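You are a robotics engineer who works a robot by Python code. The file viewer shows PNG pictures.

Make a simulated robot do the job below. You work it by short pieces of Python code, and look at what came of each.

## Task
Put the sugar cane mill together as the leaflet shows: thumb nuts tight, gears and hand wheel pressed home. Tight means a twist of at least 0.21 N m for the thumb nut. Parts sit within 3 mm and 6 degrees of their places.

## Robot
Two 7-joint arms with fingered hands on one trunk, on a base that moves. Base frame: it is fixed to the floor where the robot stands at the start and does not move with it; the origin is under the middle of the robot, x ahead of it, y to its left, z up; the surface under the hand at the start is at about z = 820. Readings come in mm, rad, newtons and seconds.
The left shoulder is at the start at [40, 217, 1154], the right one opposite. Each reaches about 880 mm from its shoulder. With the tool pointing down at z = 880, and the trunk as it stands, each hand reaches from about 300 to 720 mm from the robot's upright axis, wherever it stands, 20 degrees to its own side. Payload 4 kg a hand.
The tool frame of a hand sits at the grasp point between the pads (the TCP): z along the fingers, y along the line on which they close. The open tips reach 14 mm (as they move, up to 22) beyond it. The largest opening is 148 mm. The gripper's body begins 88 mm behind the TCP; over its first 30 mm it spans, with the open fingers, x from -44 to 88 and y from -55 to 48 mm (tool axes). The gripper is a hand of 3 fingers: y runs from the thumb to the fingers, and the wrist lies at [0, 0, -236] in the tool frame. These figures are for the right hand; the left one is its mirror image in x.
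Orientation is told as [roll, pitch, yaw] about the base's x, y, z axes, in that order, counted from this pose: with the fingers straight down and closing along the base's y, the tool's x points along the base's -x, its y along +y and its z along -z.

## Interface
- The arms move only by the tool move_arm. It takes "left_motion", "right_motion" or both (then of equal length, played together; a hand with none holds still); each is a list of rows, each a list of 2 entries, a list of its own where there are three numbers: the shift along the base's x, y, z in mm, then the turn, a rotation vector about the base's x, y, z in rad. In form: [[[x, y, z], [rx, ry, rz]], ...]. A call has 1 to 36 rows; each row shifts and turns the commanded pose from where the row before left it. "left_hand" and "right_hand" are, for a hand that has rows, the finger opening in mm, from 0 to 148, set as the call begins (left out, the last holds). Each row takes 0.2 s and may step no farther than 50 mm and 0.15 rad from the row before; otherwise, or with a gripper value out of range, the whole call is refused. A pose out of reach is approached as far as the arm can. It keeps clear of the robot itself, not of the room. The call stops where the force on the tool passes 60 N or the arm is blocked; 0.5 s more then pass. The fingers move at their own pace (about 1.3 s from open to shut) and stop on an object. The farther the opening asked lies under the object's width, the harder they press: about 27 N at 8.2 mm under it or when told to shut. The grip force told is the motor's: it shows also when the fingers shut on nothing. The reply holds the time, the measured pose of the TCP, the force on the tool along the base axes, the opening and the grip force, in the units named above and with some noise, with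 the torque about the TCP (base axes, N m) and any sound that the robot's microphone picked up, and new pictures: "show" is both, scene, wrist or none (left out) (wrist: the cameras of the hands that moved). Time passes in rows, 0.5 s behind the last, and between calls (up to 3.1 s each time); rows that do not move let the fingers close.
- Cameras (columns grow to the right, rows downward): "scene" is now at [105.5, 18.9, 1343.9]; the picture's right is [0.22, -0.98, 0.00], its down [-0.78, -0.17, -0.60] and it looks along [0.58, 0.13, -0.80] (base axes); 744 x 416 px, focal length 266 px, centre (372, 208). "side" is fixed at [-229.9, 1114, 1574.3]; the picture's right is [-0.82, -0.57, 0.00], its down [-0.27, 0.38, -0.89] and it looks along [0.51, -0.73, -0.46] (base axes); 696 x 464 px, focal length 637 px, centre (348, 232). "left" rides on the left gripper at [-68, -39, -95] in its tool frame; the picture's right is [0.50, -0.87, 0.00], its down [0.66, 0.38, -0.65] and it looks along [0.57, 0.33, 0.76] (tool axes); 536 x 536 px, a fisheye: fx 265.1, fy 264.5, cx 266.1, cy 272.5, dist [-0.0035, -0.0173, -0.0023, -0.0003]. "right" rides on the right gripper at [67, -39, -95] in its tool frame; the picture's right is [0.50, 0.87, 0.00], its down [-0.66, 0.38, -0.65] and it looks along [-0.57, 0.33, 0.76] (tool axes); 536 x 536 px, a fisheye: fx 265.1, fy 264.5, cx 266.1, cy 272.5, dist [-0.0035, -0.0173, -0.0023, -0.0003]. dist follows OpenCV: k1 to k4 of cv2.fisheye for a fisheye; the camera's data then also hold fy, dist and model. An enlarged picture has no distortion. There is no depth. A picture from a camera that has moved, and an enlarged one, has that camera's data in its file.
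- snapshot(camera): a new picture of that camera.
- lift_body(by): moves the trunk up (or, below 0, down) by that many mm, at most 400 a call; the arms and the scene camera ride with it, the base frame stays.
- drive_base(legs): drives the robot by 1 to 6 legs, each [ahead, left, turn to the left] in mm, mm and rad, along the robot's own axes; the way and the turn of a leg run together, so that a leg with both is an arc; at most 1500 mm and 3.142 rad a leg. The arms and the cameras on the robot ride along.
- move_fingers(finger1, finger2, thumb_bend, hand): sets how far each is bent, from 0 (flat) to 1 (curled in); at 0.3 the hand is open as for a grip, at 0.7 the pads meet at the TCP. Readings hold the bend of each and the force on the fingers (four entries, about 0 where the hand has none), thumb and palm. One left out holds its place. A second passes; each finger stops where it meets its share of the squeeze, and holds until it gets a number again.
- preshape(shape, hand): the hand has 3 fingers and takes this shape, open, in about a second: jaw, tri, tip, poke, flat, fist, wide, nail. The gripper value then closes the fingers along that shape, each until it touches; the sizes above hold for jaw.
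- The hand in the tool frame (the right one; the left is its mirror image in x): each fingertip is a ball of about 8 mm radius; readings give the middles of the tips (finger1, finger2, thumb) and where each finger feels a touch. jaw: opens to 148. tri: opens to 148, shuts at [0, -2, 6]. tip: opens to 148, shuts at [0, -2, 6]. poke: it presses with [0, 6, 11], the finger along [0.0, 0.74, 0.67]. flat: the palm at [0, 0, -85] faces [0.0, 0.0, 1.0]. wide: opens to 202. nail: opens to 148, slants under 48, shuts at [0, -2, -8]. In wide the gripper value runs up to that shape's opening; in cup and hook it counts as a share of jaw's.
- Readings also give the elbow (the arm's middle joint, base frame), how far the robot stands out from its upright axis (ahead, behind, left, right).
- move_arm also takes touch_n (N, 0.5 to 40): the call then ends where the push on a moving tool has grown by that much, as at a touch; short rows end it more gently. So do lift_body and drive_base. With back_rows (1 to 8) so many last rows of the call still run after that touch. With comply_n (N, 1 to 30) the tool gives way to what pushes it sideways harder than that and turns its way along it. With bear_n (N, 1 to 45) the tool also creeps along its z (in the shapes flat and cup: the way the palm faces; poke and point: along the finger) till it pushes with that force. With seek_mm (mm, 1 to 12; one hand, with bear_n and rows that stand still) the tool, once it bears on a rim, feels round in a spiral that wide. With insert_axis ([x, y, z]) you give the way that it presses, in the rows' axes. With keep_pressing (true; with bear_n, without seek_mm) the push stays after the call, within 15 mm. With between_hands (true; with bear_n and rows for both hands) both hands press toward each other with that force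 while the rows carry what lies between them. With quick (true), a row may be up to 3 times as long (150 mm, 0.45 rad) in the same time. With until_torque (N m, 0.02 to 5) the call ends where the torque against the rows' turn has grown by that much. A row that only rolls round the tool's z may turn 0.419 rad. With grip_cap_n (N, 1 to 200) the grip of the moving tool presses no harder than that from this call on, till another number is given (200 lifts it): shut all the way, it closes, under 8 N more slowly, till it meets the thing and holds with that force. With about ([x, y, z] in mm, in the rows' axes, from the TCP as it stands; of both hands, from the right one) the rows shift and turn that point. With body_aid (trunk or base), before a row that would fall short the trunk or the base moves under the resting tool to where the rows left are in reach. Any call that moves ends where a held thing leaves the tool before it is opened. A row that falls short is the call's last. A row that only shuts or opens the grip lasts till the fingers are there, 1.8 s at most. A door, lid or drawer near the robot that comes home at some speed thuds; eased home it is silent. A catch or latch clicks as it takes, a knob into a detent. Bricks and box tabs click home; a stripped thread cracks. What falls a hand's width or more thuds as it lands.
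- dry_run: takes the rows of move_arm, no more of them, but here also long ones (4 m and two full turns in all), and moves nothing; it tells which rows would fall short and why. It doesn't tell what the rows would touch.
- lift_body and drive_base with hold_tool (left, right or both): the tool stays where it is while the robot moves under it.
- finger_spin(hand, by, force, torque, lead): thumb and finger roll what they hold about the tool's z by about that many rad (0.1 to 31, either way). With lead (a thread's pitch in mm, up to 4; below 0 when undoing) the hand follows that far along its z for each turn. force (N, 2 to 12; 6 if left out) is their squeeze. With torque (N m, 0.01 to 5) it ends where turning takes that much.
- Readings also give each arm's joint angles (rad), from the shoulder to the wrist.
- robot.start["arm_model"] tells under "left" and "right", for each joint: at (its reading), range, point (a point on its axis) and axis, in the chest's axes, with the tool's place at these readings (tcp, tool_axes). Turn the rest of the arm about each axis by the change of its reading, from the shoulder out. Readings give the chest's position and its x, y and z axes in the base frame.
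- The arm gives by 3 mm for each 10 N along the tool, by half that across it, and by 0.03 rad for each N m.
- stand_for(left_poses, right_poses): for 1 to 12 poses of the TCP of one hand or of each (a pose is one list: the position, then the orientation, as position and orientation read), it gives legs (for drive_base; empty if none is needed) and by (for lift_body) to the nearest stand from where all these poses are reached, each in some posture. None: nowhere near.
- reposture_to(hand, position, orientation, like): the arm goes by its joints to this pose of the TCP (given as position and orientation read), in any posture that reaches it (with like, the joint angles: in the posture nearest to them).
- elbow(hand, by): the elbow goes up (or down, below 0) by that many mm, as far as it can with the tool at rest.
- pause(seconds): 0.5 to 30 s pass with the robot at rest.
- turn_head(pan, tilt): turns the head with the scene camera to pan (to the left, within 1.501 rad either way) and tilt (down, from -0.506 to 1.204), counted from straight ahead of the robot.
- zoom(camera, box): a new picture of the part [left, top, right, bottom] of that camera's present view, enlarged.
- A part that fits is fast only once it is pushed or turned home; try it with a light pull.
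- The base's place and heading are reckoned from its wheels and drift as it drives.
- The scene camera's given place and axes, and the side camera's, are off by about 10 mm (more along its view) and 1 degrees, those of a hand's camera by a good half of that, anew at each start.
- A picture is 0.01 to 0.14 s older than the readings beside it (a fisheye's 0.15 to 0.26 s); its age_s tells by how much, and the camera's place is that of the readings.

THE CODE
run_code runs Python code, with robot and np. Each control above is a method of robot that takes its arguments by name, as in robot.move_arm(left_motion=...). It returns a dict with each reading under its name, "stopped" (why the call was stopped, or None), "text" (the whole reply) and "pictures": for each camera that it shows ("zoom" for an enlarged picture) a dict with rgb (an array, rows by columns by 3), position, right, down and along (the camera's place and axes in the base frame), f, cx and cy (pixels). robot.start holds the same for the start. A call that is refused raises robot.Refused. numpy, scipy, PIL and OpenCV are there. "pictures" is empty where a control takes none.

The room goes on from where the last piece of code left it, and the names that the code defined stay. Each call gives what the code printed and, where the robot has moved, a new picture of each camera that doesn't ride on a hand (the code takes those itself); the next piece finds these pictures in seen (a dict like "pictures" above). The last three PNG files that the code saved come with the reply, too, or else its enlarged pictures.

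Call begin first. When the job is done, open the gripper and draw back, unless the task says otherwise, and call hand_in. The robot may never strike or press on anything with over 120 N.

Request:
begin()

```text
The code runs in /workdir/runs/start0.
t: 0.0
left_position: [287.3, 253.8, 1262.2]
left_orientation: [-0.001, 0.001, -0.001]
left_force: [-0.6, 0.8, -0.1]
left_torque: [0.0, -0.02, 0.01]
left_finger_gap: 147.8
left_grip_force: 0.0
left_shape: jaw
left_bend: [0.3, 0.3, 0.3]
left_finger forces: [0.0, 0.0, 0.0, 0.0, 0.0, 0.0]
left_fingertips: [[-70.3, 41.1, 5.7], [72.0, 40.9, 6.2], [-0.1, -81.8, 5.9]]
left_joint angles: [-0.052, 2.443, 0.731, 1.927, -1.234, 2.053, -1.477]
left_elbow: [74.4, 434.1, 1444.5]
right_position: [442.9, -92.6, 1256.5]
right_orientation: [0.0, 0.002, 0.001]
right_force: [-0.4, 0.2, 0.1]
right_torque: [0.02, 0.03, 0.02]
right_finger_gap: 147.9
right_grip_force: 0.0
right_shape: jaw
right_bend: [0.3, 0.3, 0.3]
right_finger forces: [0.1, 0.0, 0.0, 0.0, 0.1, 0.0]
right_fingertips: [[70.6, 41.7, 6.5], [-71.2, 40.9, 6.3], [-0.2, -81.6, 6.6]]
right_joint angles: [2.321, 0.354, -1.649, 1.379, -1.801, 2.386, 1.773]
right_elbow: [299.2, -313.6, 1393.0]
trunk travel left (down, up): [-325.0, 181.0]
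robot x, y, heading: [-1.0, 1.1, 0.002]
stands out: [525.0, 276.0, 517.0, 383.0]
chest position: [4.9, 0.9, 1153.6]
chest axes: [[1.0, 0.0, -0.0033], [0.0, 1.0, -0.0007], [0.0033, 0.0007, 1.0]]
head pan, tilt: [0.218, 0.927]
at 0 s; pictures: scene, side
```

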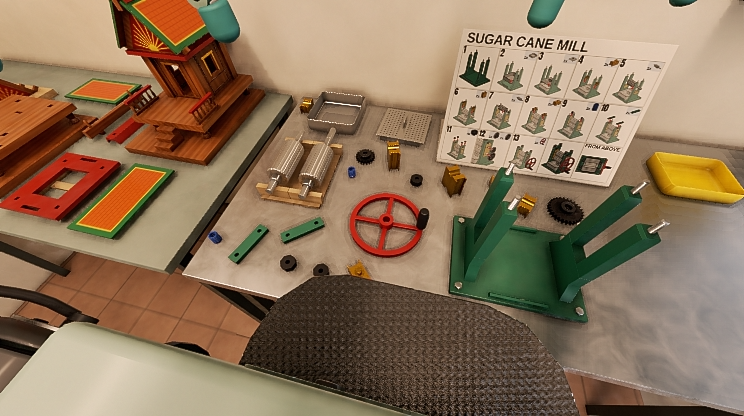

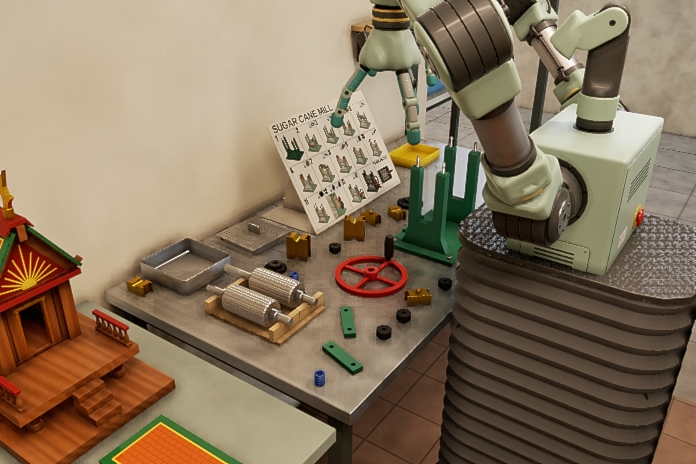

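```python
import os
from PIL import Image
def save(p,name,scale=1):
    im=Image.fromarray(np.asarray(p['rgb']).astype(np.uint8))
    if scale!=1: im=im.resize((int(im.width*scale),int(im.height*scale)),Image.LANCZOS)
    im.save(name)
print(robot.start.keys())
r=robot.zoom(camera='scene',box=[430,20,690,200])
print(r['text'])
p=r['pictures']['zoom']; print(p['rgb'].shape,{k:v for k,v in p.items() if k!='rgb'})
save(p,'a.png')
print(robot.start['arm_model'])
```

```text
dict_keys(['stopped', 'text', 't', 'left_position', 'left_orientation', 'left_force', 'left_torque', 'left_finger_gap', 'left_grip_force', 'left_shape', 'left_bend', 'left_finger forces', 'left_fingertips', 'left_joint angles', 'left_elbow', 'right_position', 'right_orientation', 'right_force', 'right_torque', 'right_finger_gap', 'right_grip_force', 'right_shape', 'right_bend', 'right_finger forces', 'right_fingertips', 'right_joint angles', 'right_elbow', 'trunk travel left (down, up)', 'robot x, y, heading', 'stands out', 'chest position', 'chest axes', 'head pan, tilt', 'pictures', 'arm_model'])
2.31 times; it has an f, cx and cy of its own
(416, 744, 3) {'position': array([ 105.5,   18.9, 1343.9]), 'right': array([ 0.2165, -0.9763,  0.    ]), 'down': array([-0.7832, -0.1737, -0.5971]), 'along': array([ 0.5829,  0.1293, -0.8022]), 'f': 615.7, 'cx': -62.5, 'cy': 434.5, 'age_s': 0.033}
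{'left': {'at': [-0.05149, 2.44294, 0.73042, 1.92649, -1.23377, 2.05268, -1.4762], 'range': [[-1.15192, 2.96706], [-0.40143, 2.56563], [-2.56563, 2.56563], [0.03491, 2.51327], [-2.86234, 2.86234], [-2.86234, 2.86234], [-3.00197, 3.00197]], 'point': [[36.2, 145.6, 1.0], [36.2, 215.7, 1.1], [40.2, 286.1, 84.9], [72.7, 435.1, 292.4], [144.3, 385.3, 327.1], [277.3, 252.6, 346.2], [277.6, 252.6, 291.2]], 'axis': [[0.0, -1.0, -0.0007], [0.9988, 0.0, -0.0482], [-0.0369, -0.6427, -0.7653], [0.6433, 0.5707, -0.5103], [-0.704, 0.703, -0.1013], [0.078, 0.8619, 0.5011], [-0.0061, -0.0005, 1.0]], 'slides': [False, False, False, False, False, False, False], 'tcp': [278.7, 252.7, 110.5], 'tool_axes': [[-1.0, -0.0009, -0.0061], [-0.0009, 1.0, 0.0005], [0.0061, 0.0005, -1.0]]}, 'right': {'at': [2.32094, 0.35378, -1.64864, 1.37898, -1.80083, 2.38621, 1.77291], 'range': [[-1.15192, 2.96706], [-0.40143, 2.56563], [-2.56563, 2.56563], [0.03491, 2.51327], [-2.86234, 2.86234], [-2.86234, 2.86234], [-3.00197, 3.00197]], 'point': [[36.2, -147.2, 0.8], [36.2, -217.4, 0.8], [111.2, -255.4, 71.1], [295.2, -316.0, 240.5], [351.9, -255.8, 285.0], [433.1, -94.9, 341.5], [433.4, -94.8, 286.5]], 'axis': [[0.0, -1.0, -0.0007], [0.6842, 0.0005, -0.7293], [0.6842, -0.3469, 0.6415], [-0.6624, 0.0724, 0.7456], [0.4299, 0.8519, 0.2992], [-0.1714, 0.8491, -0.4996], [0.0048, 0.0016, -1.0]], 'slides': [False, False, False, False, False, False, False], 'tcp': [434.2, -94.5, 105.8], 'tool_axes': [[-1.0, -0.0001, -0.0048], [-0.0001, 1.0, 0.0016], [0.0048, 0.0016, -1.0]]}}
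at 0 s; pictures: a.png
```

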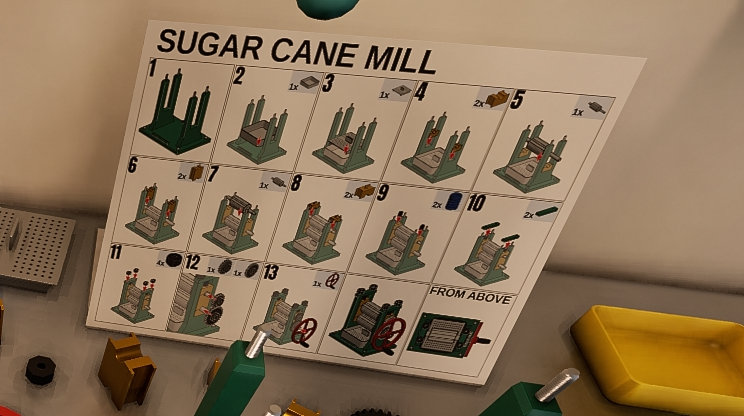

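```python
def zoom(cam,box,name=None,scale=1):
    r=robot.zoom(camera=cam,box=box)
    p=r['pictures']['zoom']
    if name: save(p,name,scale)
    return p
zoom('scene',[452,40,576,109],'a.png',2)
zoom('scene',[556,45,680,114],'b.png',2)
zoom('scene',[440,80,564,149],'c.png',2)
```

```text
at 0 s; pictures: a.png, b.png, c.png
```

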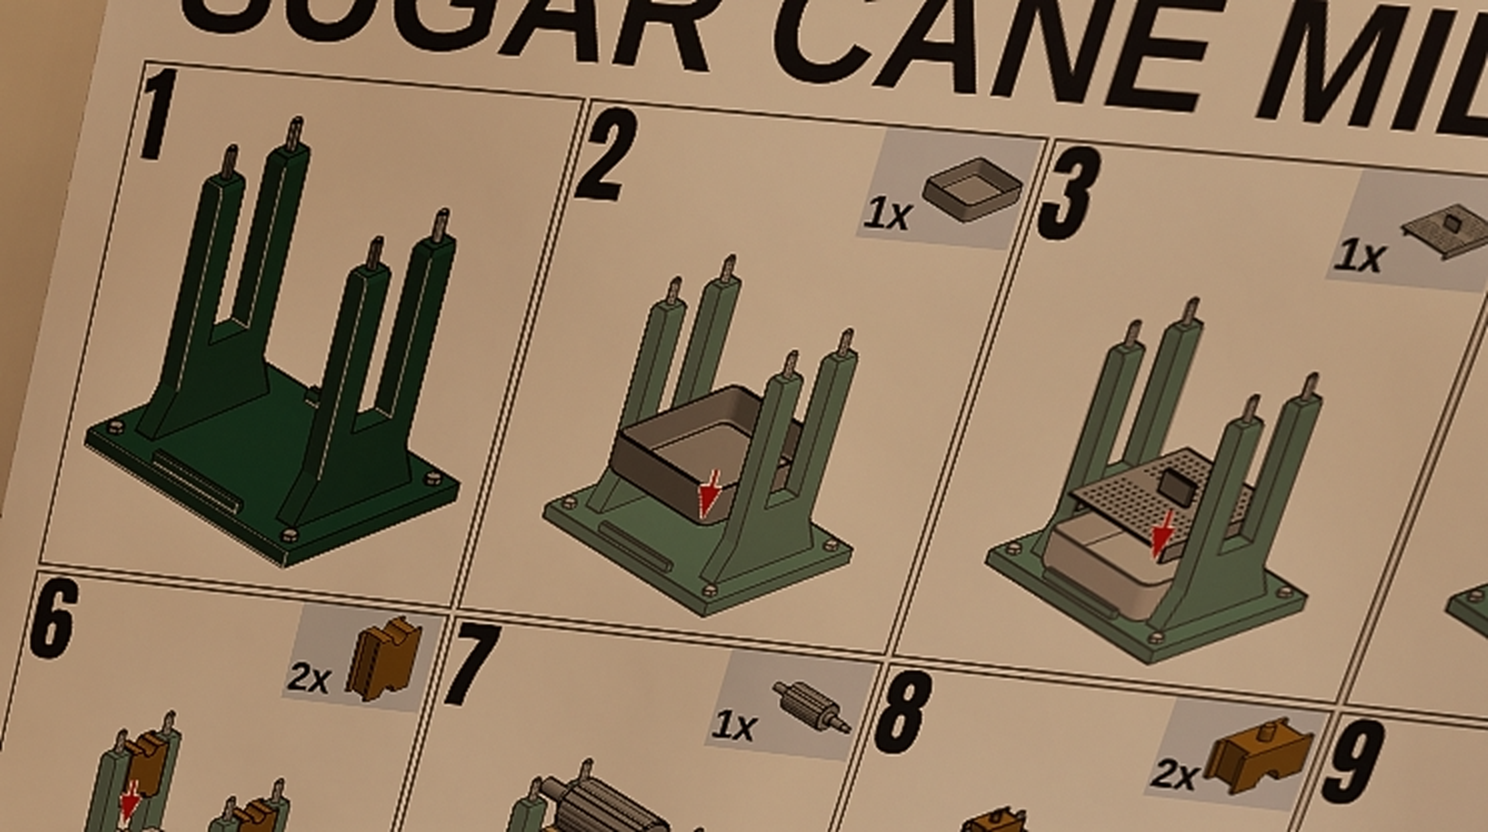

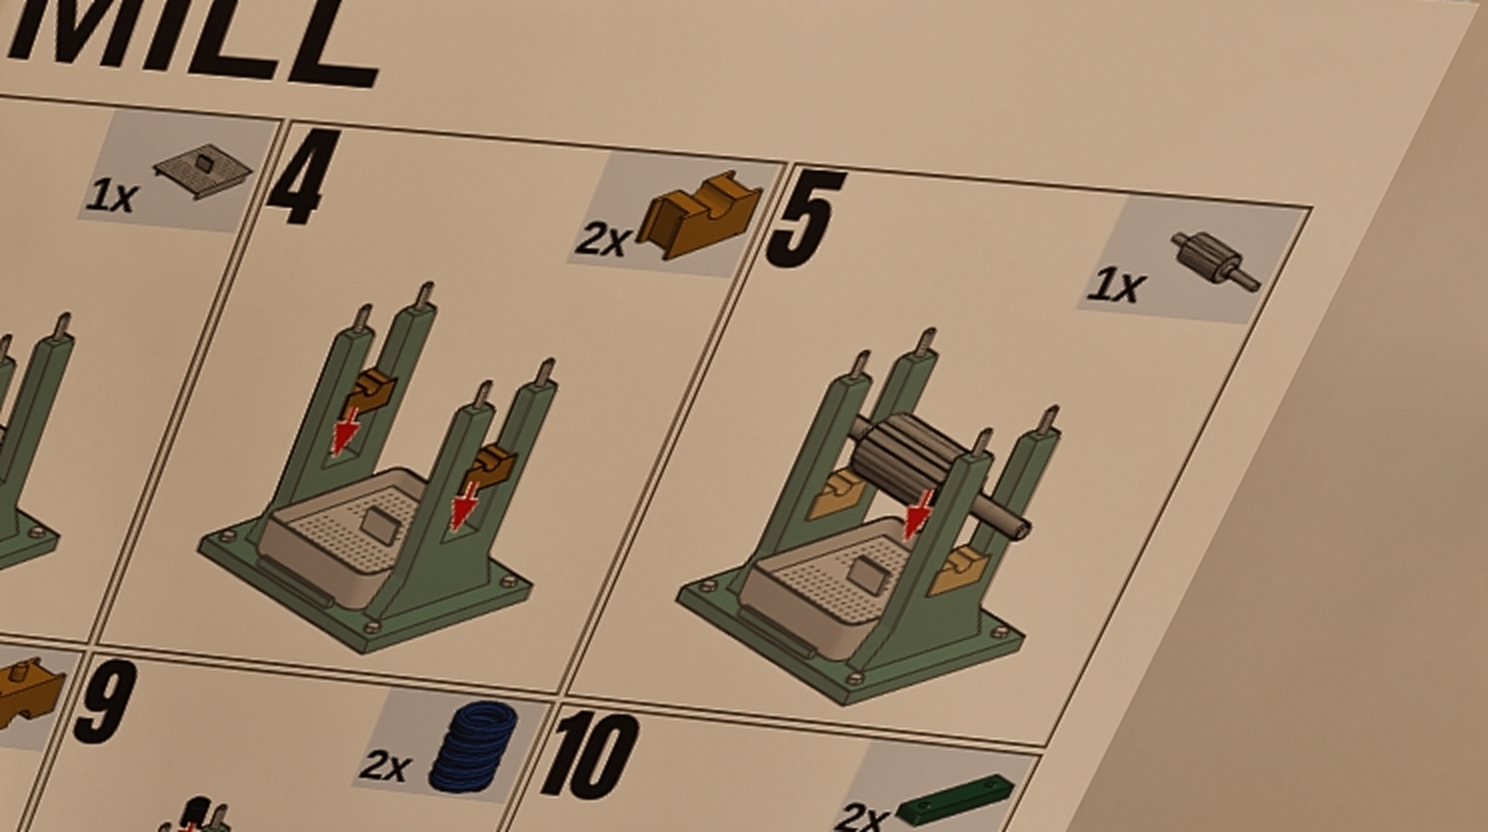

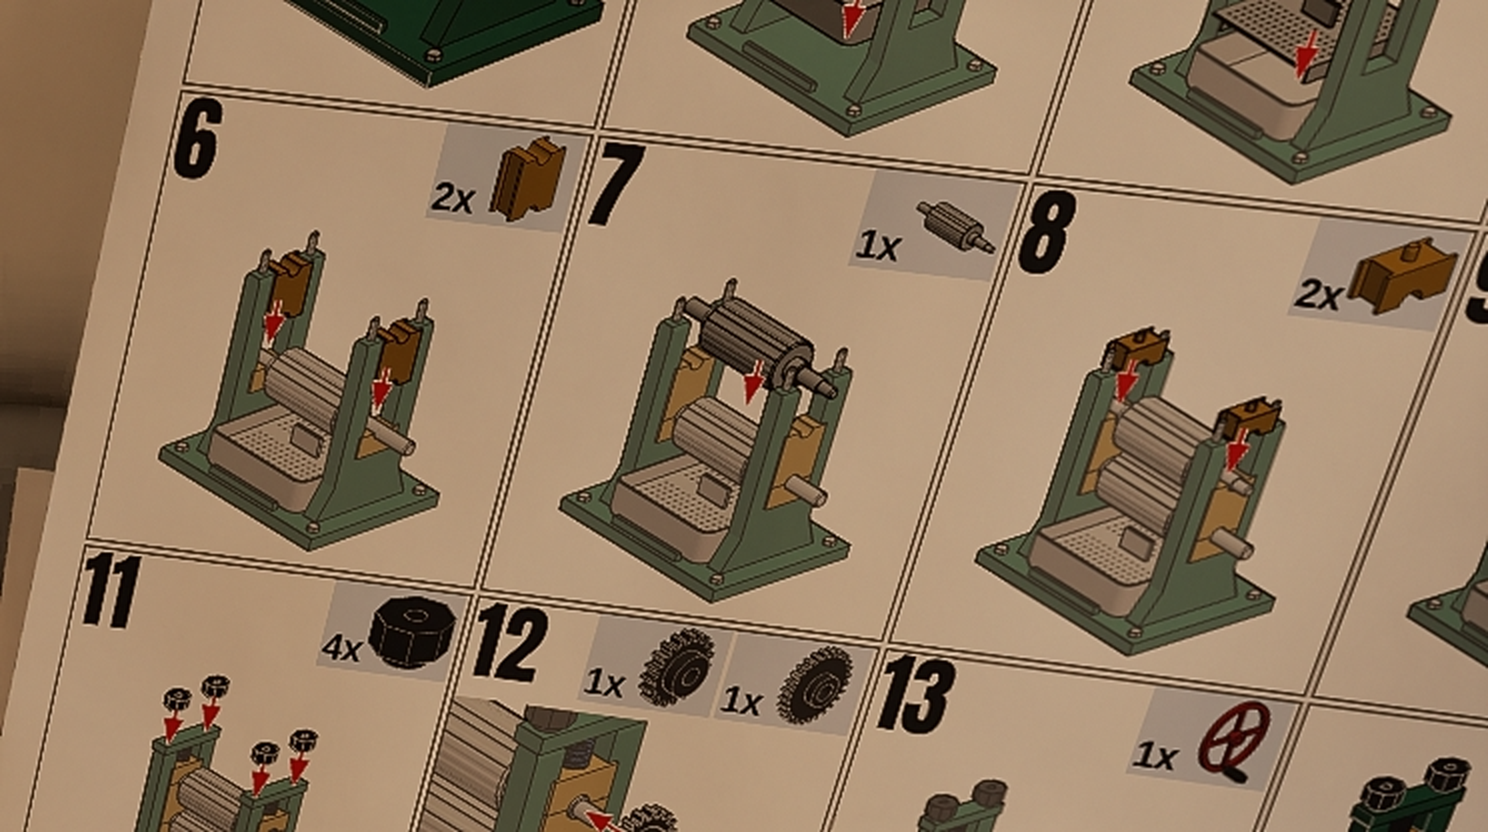

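```python
zoom('scene',[540,85,664,154],'a.png',2)
zoom('scene',[432,112,556,181],'b.png',2)
zoom('scene',[520,122,644,191],'c.png',2)
```

```text
at 0 s; pictures: a.png, b.png, c.png
```

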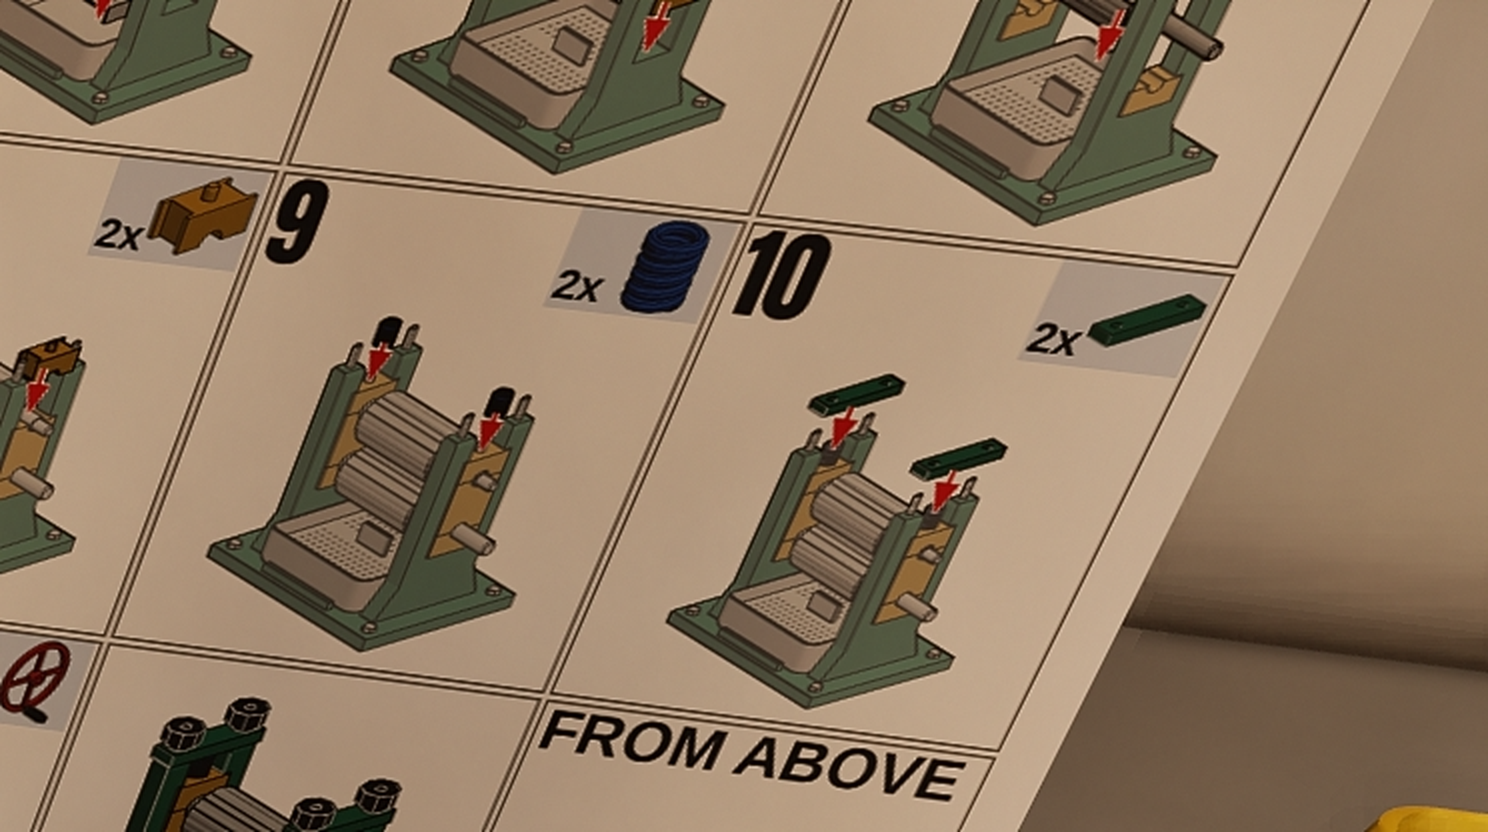

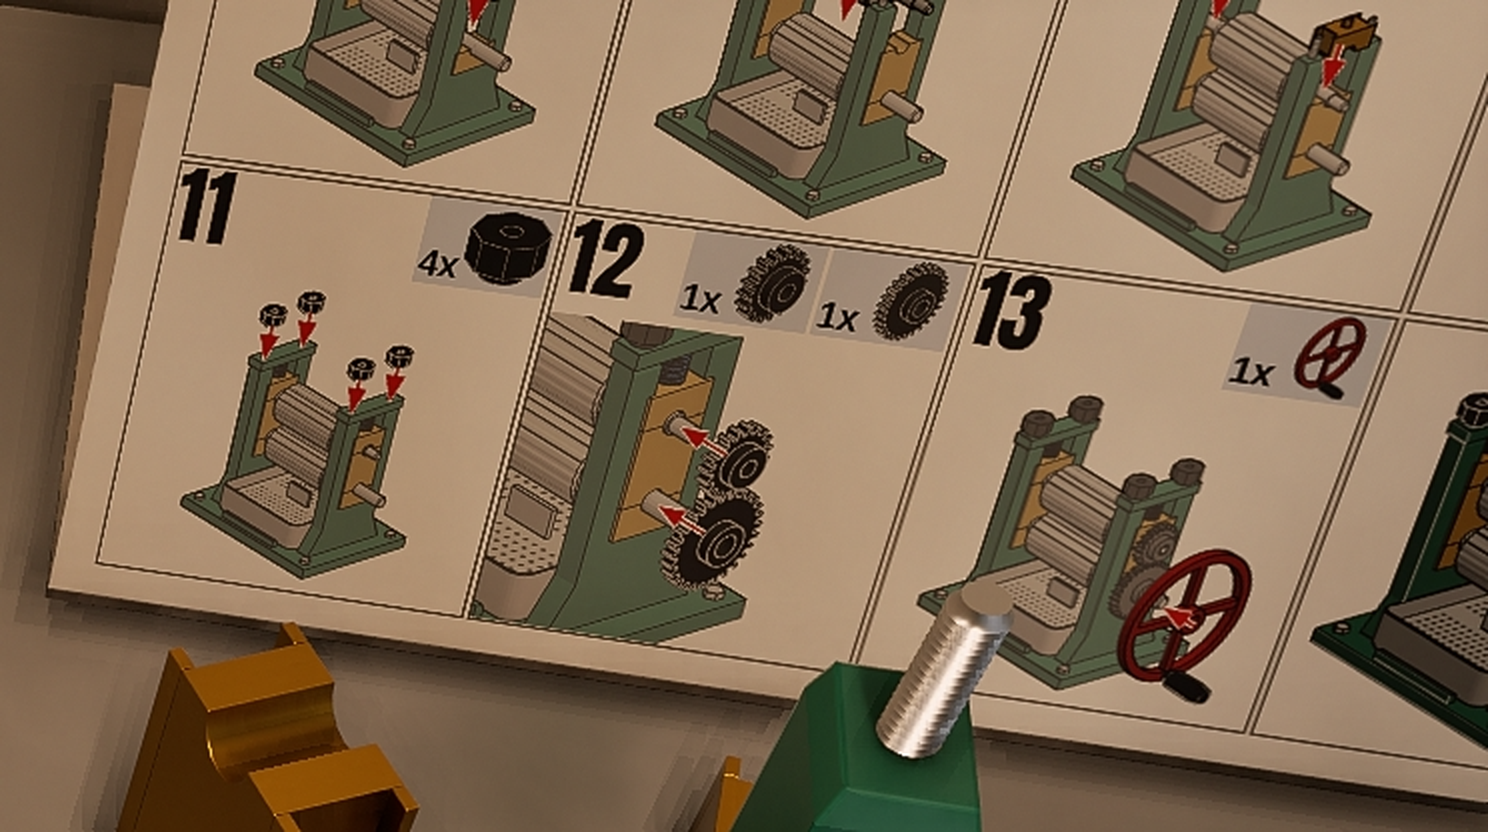

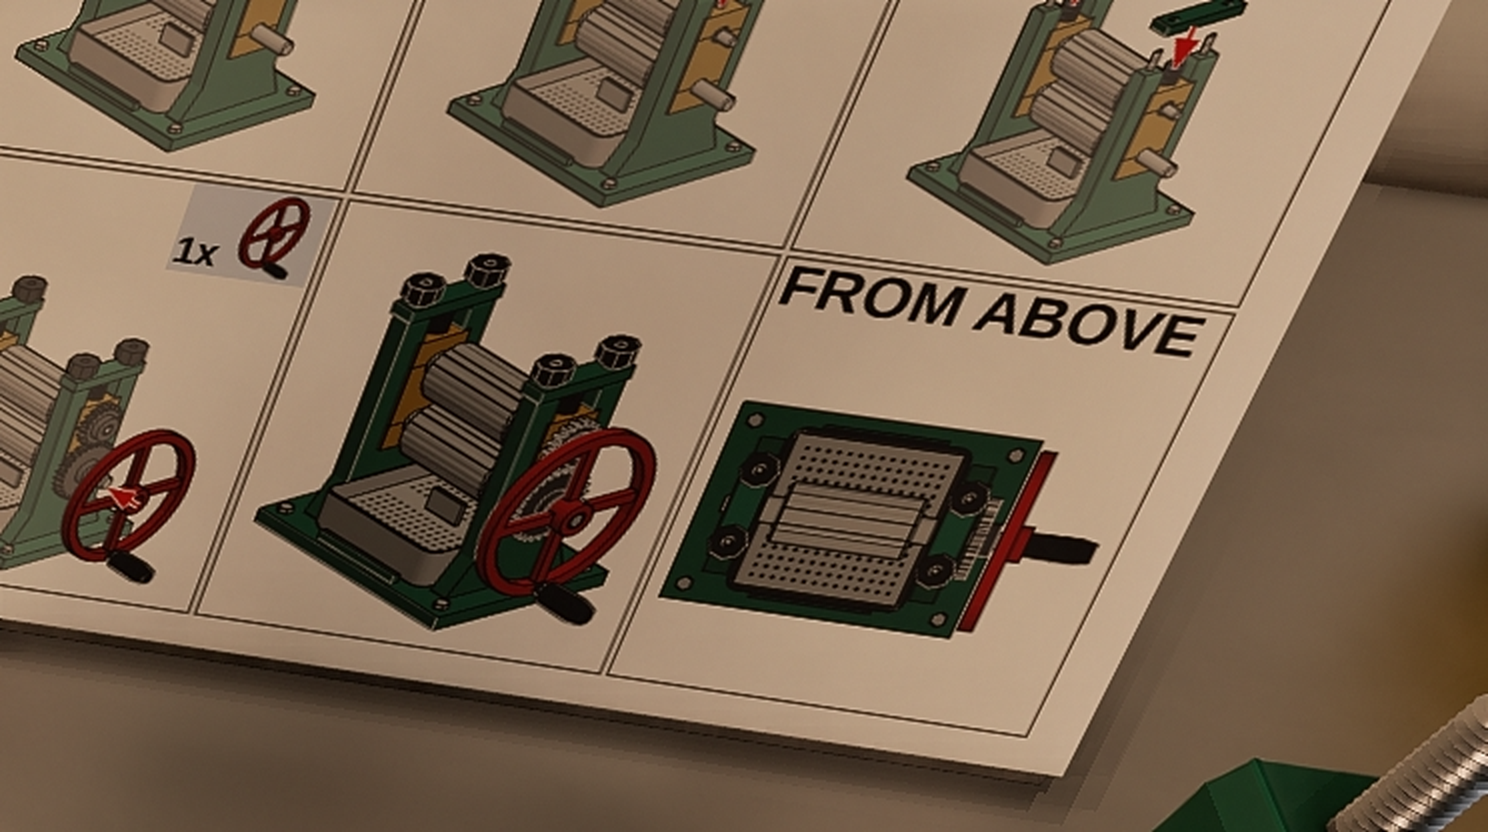

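```python
zoom('scene',[245,80,455,215],'a.png',2)
zoom('scene',[190,180,440,300],'b.png',2)
zoom('scene',[430,150,690,330],'c.png',2)
```

```text
at 0 s; pictures: a.png, b.png, c.png
```

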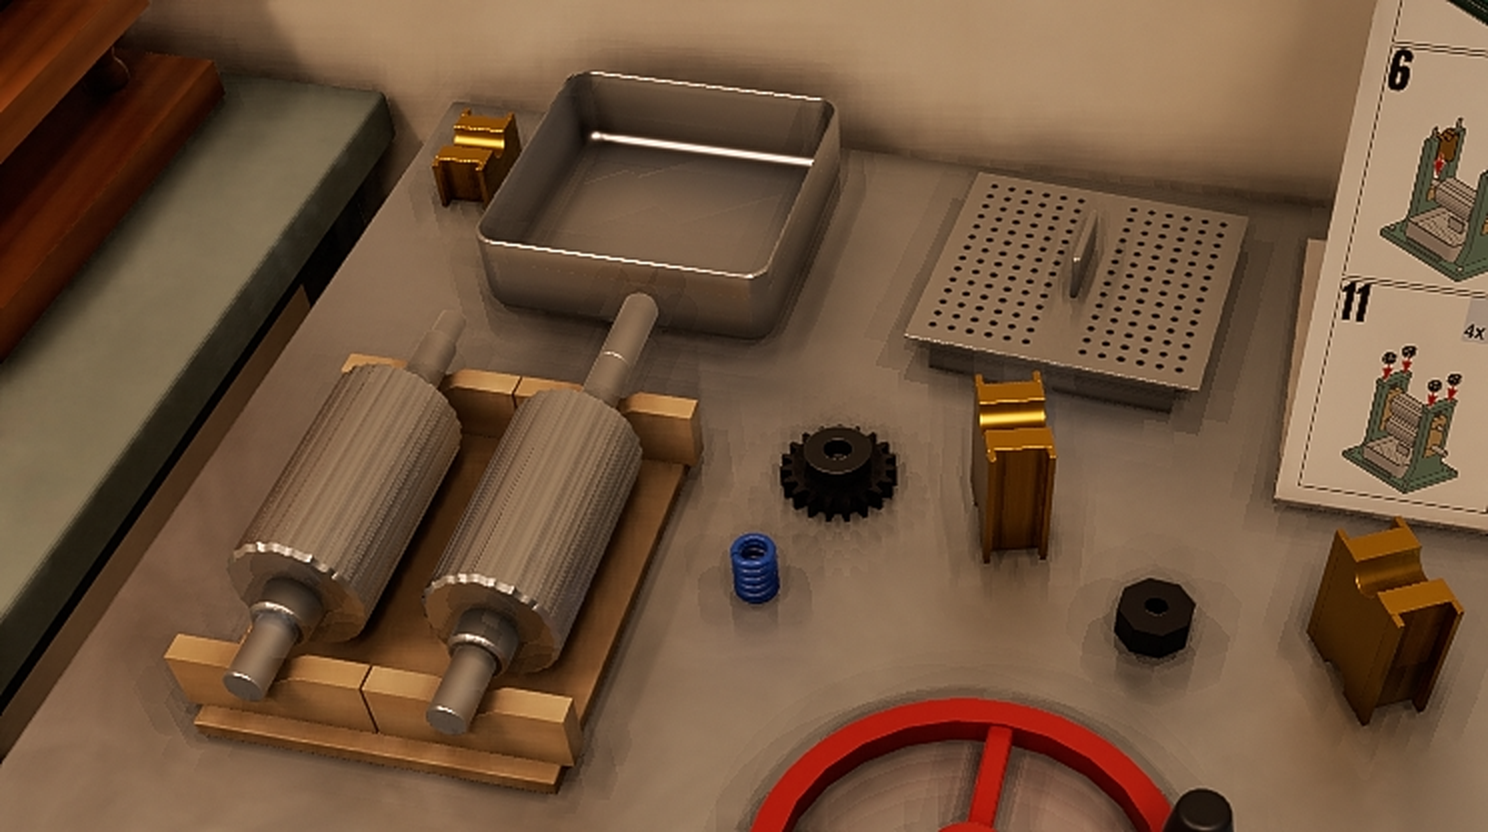

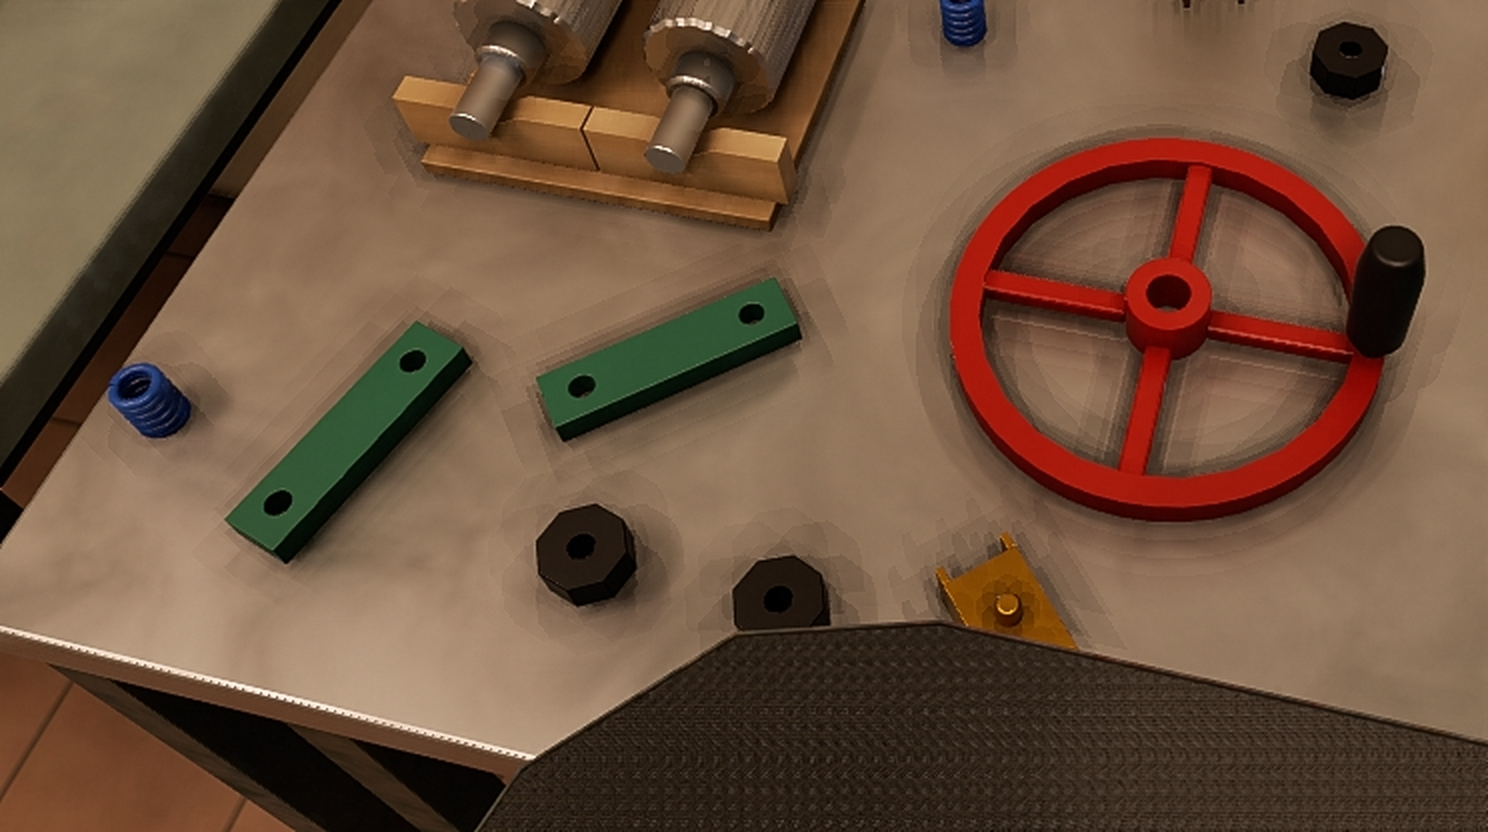

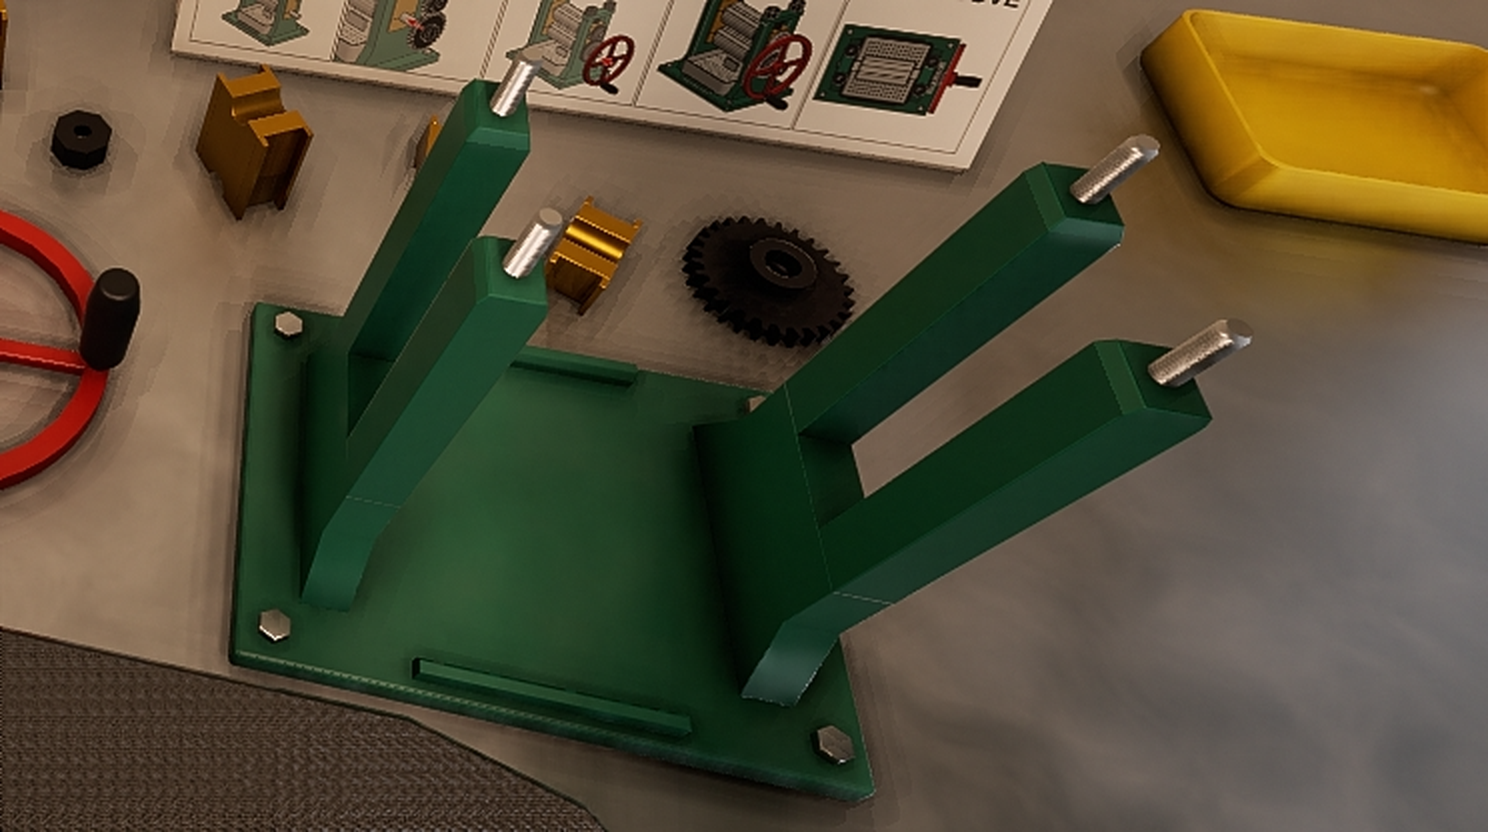

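```python
zoom('side',[110,200,350,360],'a.png',2)
zoom('side',[270,130,490,290],'b.png',2)
a=robot.snapshot(camera='left')['pictures']['left'];b=robot.snapshot(camera='right')['pictures']['right']
print({k:v for k,v in a.items() if k!='rgb'})
Image.fromarray(np.hstack([a['rgb'],b['rgb']])).save('c.png')
```

```text
{'position': array([ 355. ,  216.6, 1355.7]), 'right': array([-0.4997, -0.8663,  0.0017]), 'down': array([-0.6543,  0.3787,  0.6545]), 'along': array([-0.5676,  0.326 , -0.756 ]), 'f': 265.1, 'cx': 266.1, 'cy': 272.5, 'fy': 264.5, 'dist': array([-0.0035, -0.0173, -0.0023, -0.0003]), 'model': 'fisheye', 'age_s': 0.246}
at 0 s; pictures: a.png, b.png, c.png
```

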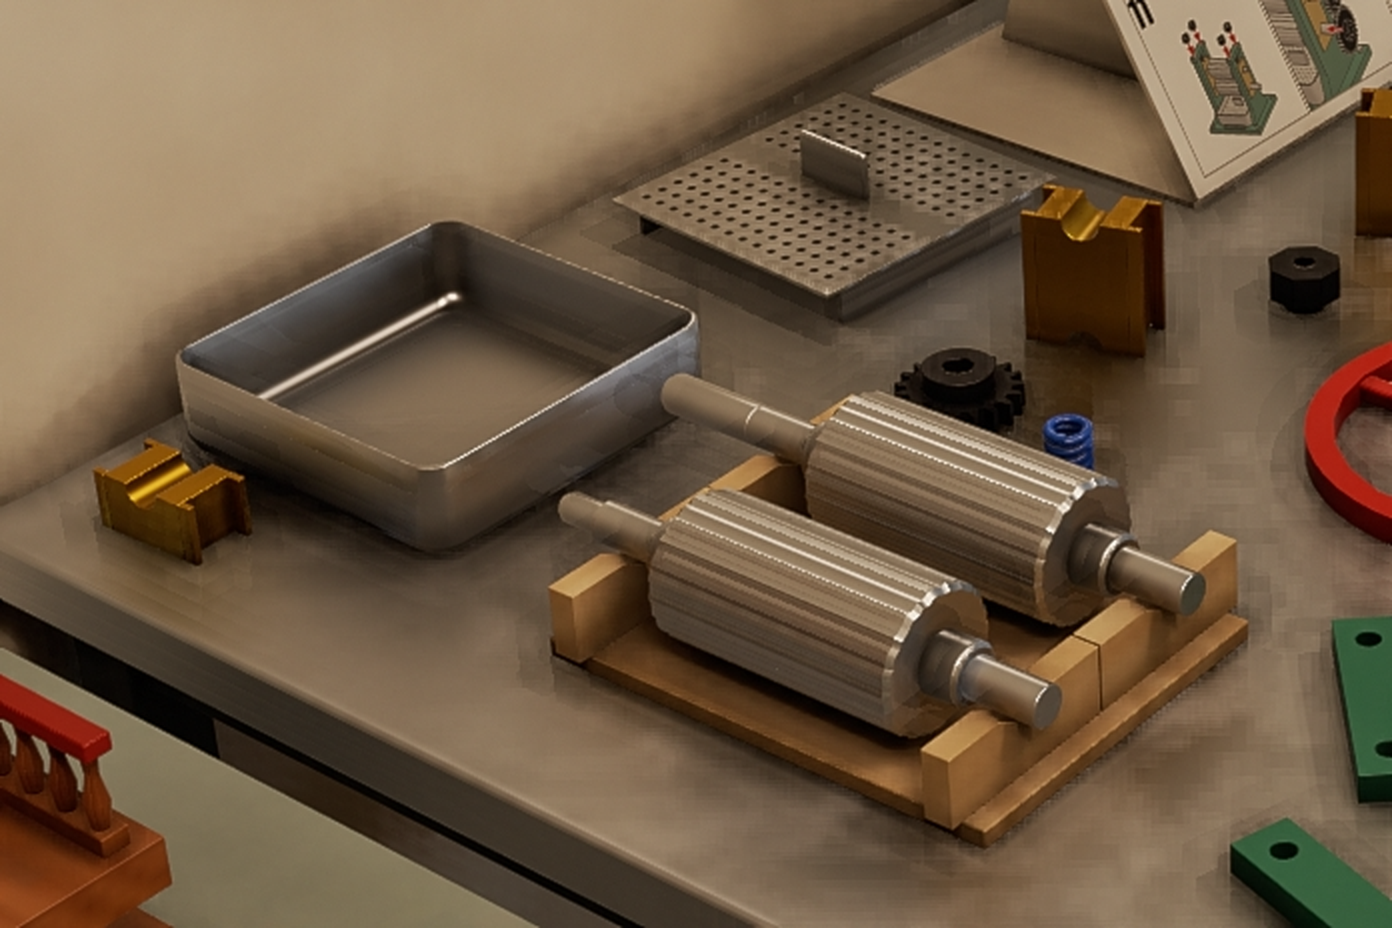

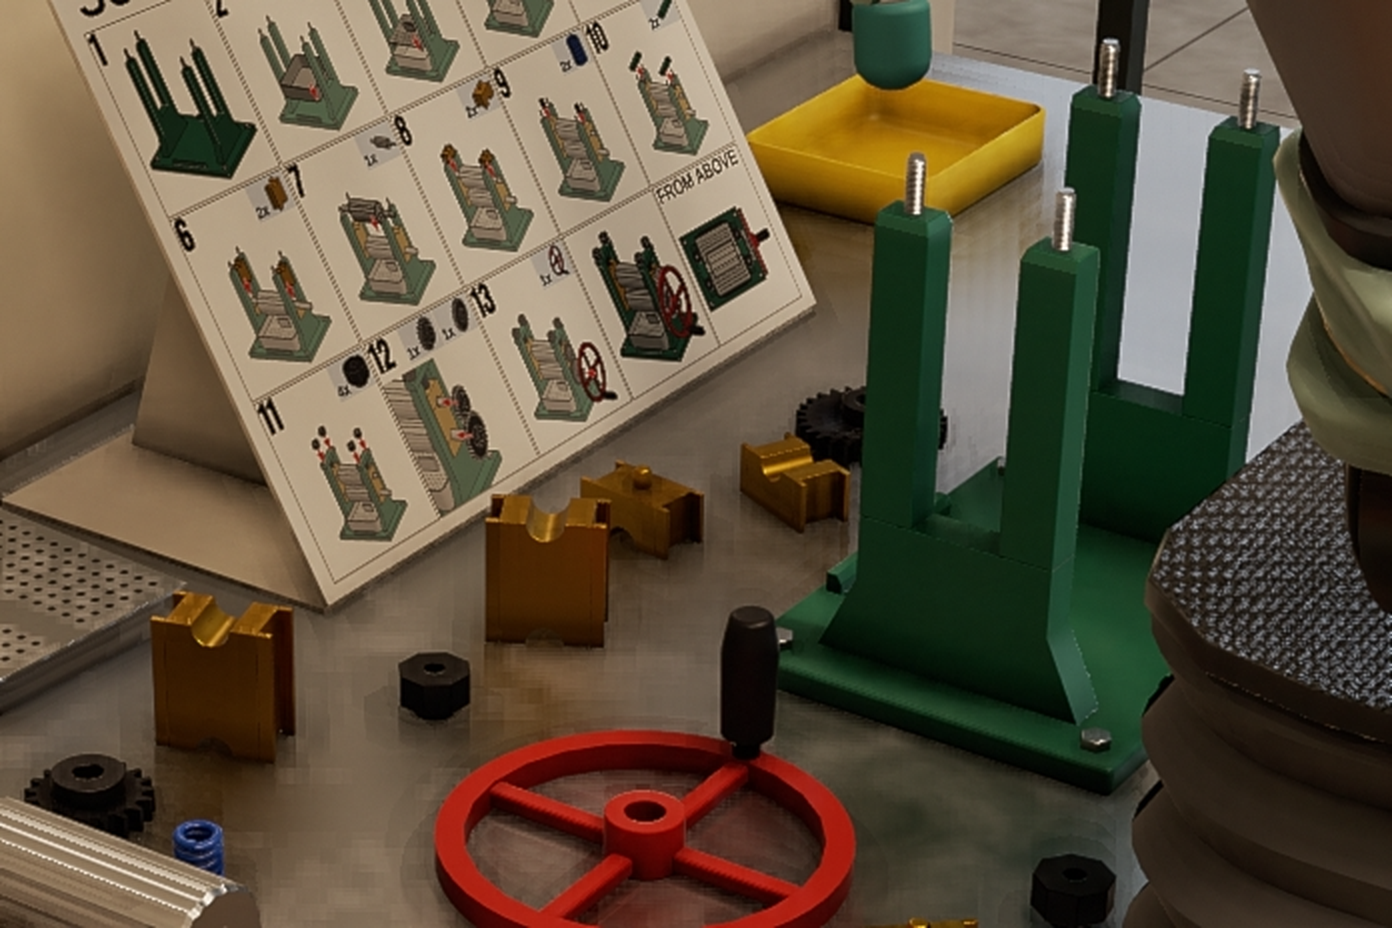

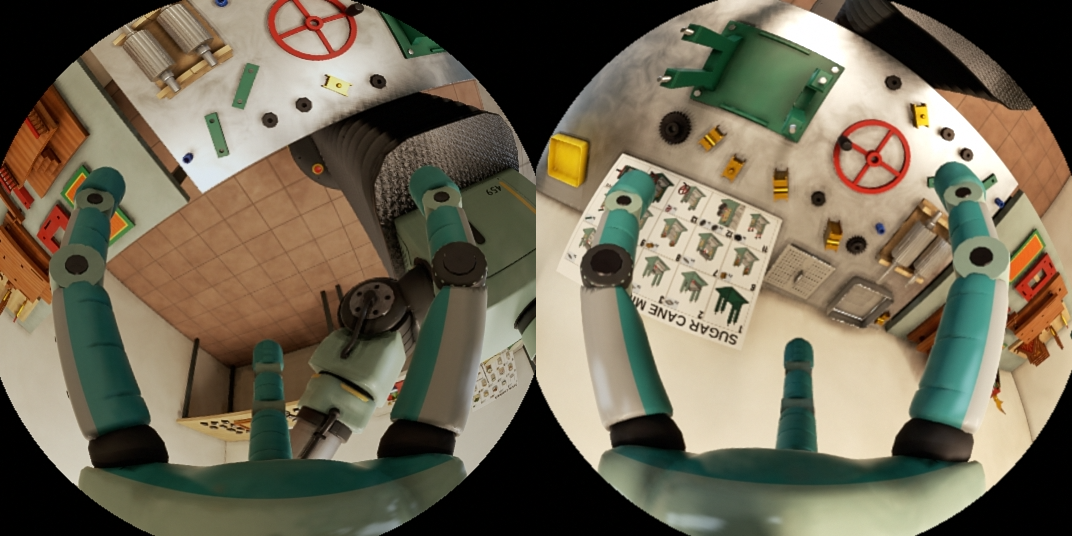

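```python
import cv2, pickle
lib = r'''
import numpy as np, cv2
from PIL import Image, ImageDraw
from scipy.spatial.transform import Rotation as Rot
from scipy.optimize import least_squares
np.set_printoptions(precision=2, suppress=True, linewidth=150)
A=lambda *x: np.array(x[0] if len(x)==1 else x,float)
R0=np.diag([-1.,1,-1])
def rpy2R(o): return Rot.from_euler('xyz',o).as_matrix()@R0
def R2rpy(R): return Rot.from_matrix(R@R0.T).as_euler('xyz')
def Rx(d): return Rot.from_euler('x',d,degrees=True).as_matrix()
def Ry(d): return Rot.from_euler('y',d,degrees=True).as_matrix()
def Rz(d): return Rot.from_euler('z',d,degrees=True).as_matrix()
def down(yaw): return Rz(yaw)@R0
def camR(p):
    M=np.array([p['right'],p['down'],p['along']],float).T
    u,s,vt=np.linalg.svd(M); return u@vt
def ray_c(p,uv):
    u,v=uv
    if p.get('model')=='fisheye':
        x=(u-p['cx'])/p['f']; y=(v-p['cy'])/p['fy']; td=np.hypot(x,y); t=td; k=p['dist']
        for i in range(20): t=td/(1+k[0]*t**2+k[1]*t**4+k[2]*t**6+k[3]*t**8)
        s=np.sin(t)/max(td,1e-9); return A(x*s,y*s,np.cos(t))
    d=A((u-p['cx'])/p['f'],(v-p['cy'])/p.get('fy',p['f']),1); return d/np.linalg.norm(d)
def ray(p,uv): return A(p['position']), camR(p)@ray_c(p,uv)
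def proj(p,X):
    X=np.atleast_2d(X); c=(X-A(p['position']))@camR(p)
    if p.get('model')=='fisheye':
        r=np.hypot(c[:,0],c[:,1]); t=np.arctan2(r,c[:,2]); k=p['dist']
        td=t*(1+k[0]*t**2+k[1]*t**4+k[2]*t**6+k[3]*t**8)
        return np.stack([p['cx']+p['f']*td*c[:,0]/np.maximum(r,1e-9),p['cy']+p['fy']*td*c[:,1]/np.maximum(r,1e-9)],1)
    return np.stack([p['cx']+p['f']*c[:,0]/c[:,2],p['cy']+p.get('fy',p['f'])*c[:,1]/c[:,2]],1)
def onz(p,uv,z):
    o,d=ray(p,uv); return o+d*(z-o[2])/d[2]
def onplane(p,uv,P,n):
    o,d=ray(p,uv); return o+d*np.dot(A(P)-o,n)/np.dot(d,n)
def tri(obs):
    M=np.zeros((3,3)); b=np.zeros(3); rs=[ray(p,uv) for p,uv in obs]
    for o,d in rs:
        P=np.eye(3)-np.outer(d,d); M+=P; b+=P@o
    X=np.linalg.solve(M,b)
    return X,[round(float(np.linalg.norm(np.cross(X-o,d))),2) for o,d in rs]
'''
open('lib.py','w').write(lib); exec(lib)
S=robot.start['pictures']['scene']; D=robot.start['pictures']['side']
pts={'tray':(337,115,830),'sieve':(404,126,830),'blkL1':(307,103,835),'mid1':(393,155,850),'mid2':(454,180,850),'gearS':(365,157,828),'gearL':(565,210,828),'spr1':(352,173,830),'spr2':(215,237,830),'wheel':(386,224,830),'bar1':(249,244,828),'bar2':(302,230,828),'nut1':(288,263,828),'nut2':(321,270,828),'nut3':(416,180,828),'top1':(358,270,835),'rollA':(286,160,860),'rollB':(318,163,860),'blkL2':(525,204,835),'c1':(454,216,832),'c2':(449,292,832),'c3':(588,321,832),'yellow':(695,178,830)}
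for k,(u,v,z) in pts.items(): print(k,onz(S,(u,v),z))
z1=zoom('scene',[430,150,690,330]); z2=zoom('side',[270,130,490,290])
for a,b in [((528,64),(917,156)),((550,216),(1066,190)),((1145,145),(1109,41)),((1238,330),(1251,72)),((274,625),(1095,738)),((508,105),(914,212)),((1170,378),(1248,125))]:
    print(tri([(z1,A(a)/2),(z2,A(b)/2)]))
```

```text
tray [822.02 294.29 830.  ]
sieve [811.83  73.31 830.  ]
blkL1 [858.49 410.27 835.  ]
mid1 [651.7   81.69 850.  ]
mid2 [594.34 -83.27 850.  ]
gearS [650.84 160.03 828.  ]
gearL [ 574.84 -351.59  828.  ]
spr1 [580.91 178.94 830.  ]
spr2 [324.79 425.27 830.  ]
wheel [441.07  60.32 830.  ]
bar1 [325.86 344.13 828.  ]
bar2 [385.01 243.96 828.  ]
nut1 [302.25 242.58 828.  ]
nut2 [302.39 170.06 828.  ]
nut3 [594.57   9.33 828.  ]
top1 [315.98  94.69 835.  ]
rollA [561.19 350.32 860.  ]
rollB [568.68 264.88 860.  ]
blkL2 [ 566.78 -256.21  835.  ]
c1 [496.25 -91.23 832.  ]
c2 [311.48 -88.43 832.  ]
c3 [ 312.24 -338.05  832.  ]
yellow [ 758.3  -704.69  830.  ]
(array([ 446.28, -131.66, 1043.98]), [7.83, 7.83])
(array([ 380.65, -133.86, 1042.27]), [7.33, 7.33])
(array([ 462.19, -333.96, 1032.85]), [8.87, 8.87])
(array([ 396.93, -344.86, 1025.25]), [6.17, 6.17])
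(array([ 334.48, -110.47,  813.62]), [2.48, 2.48])
(array([ 449.51, -135.02, 1019.24]), [9.54, 9.54])
(array([ 395.91, -345.35,  999.91]), [5.64, 5.64])
at 0 s; pictures: 016_zoom.png, 017_zoom.png
```

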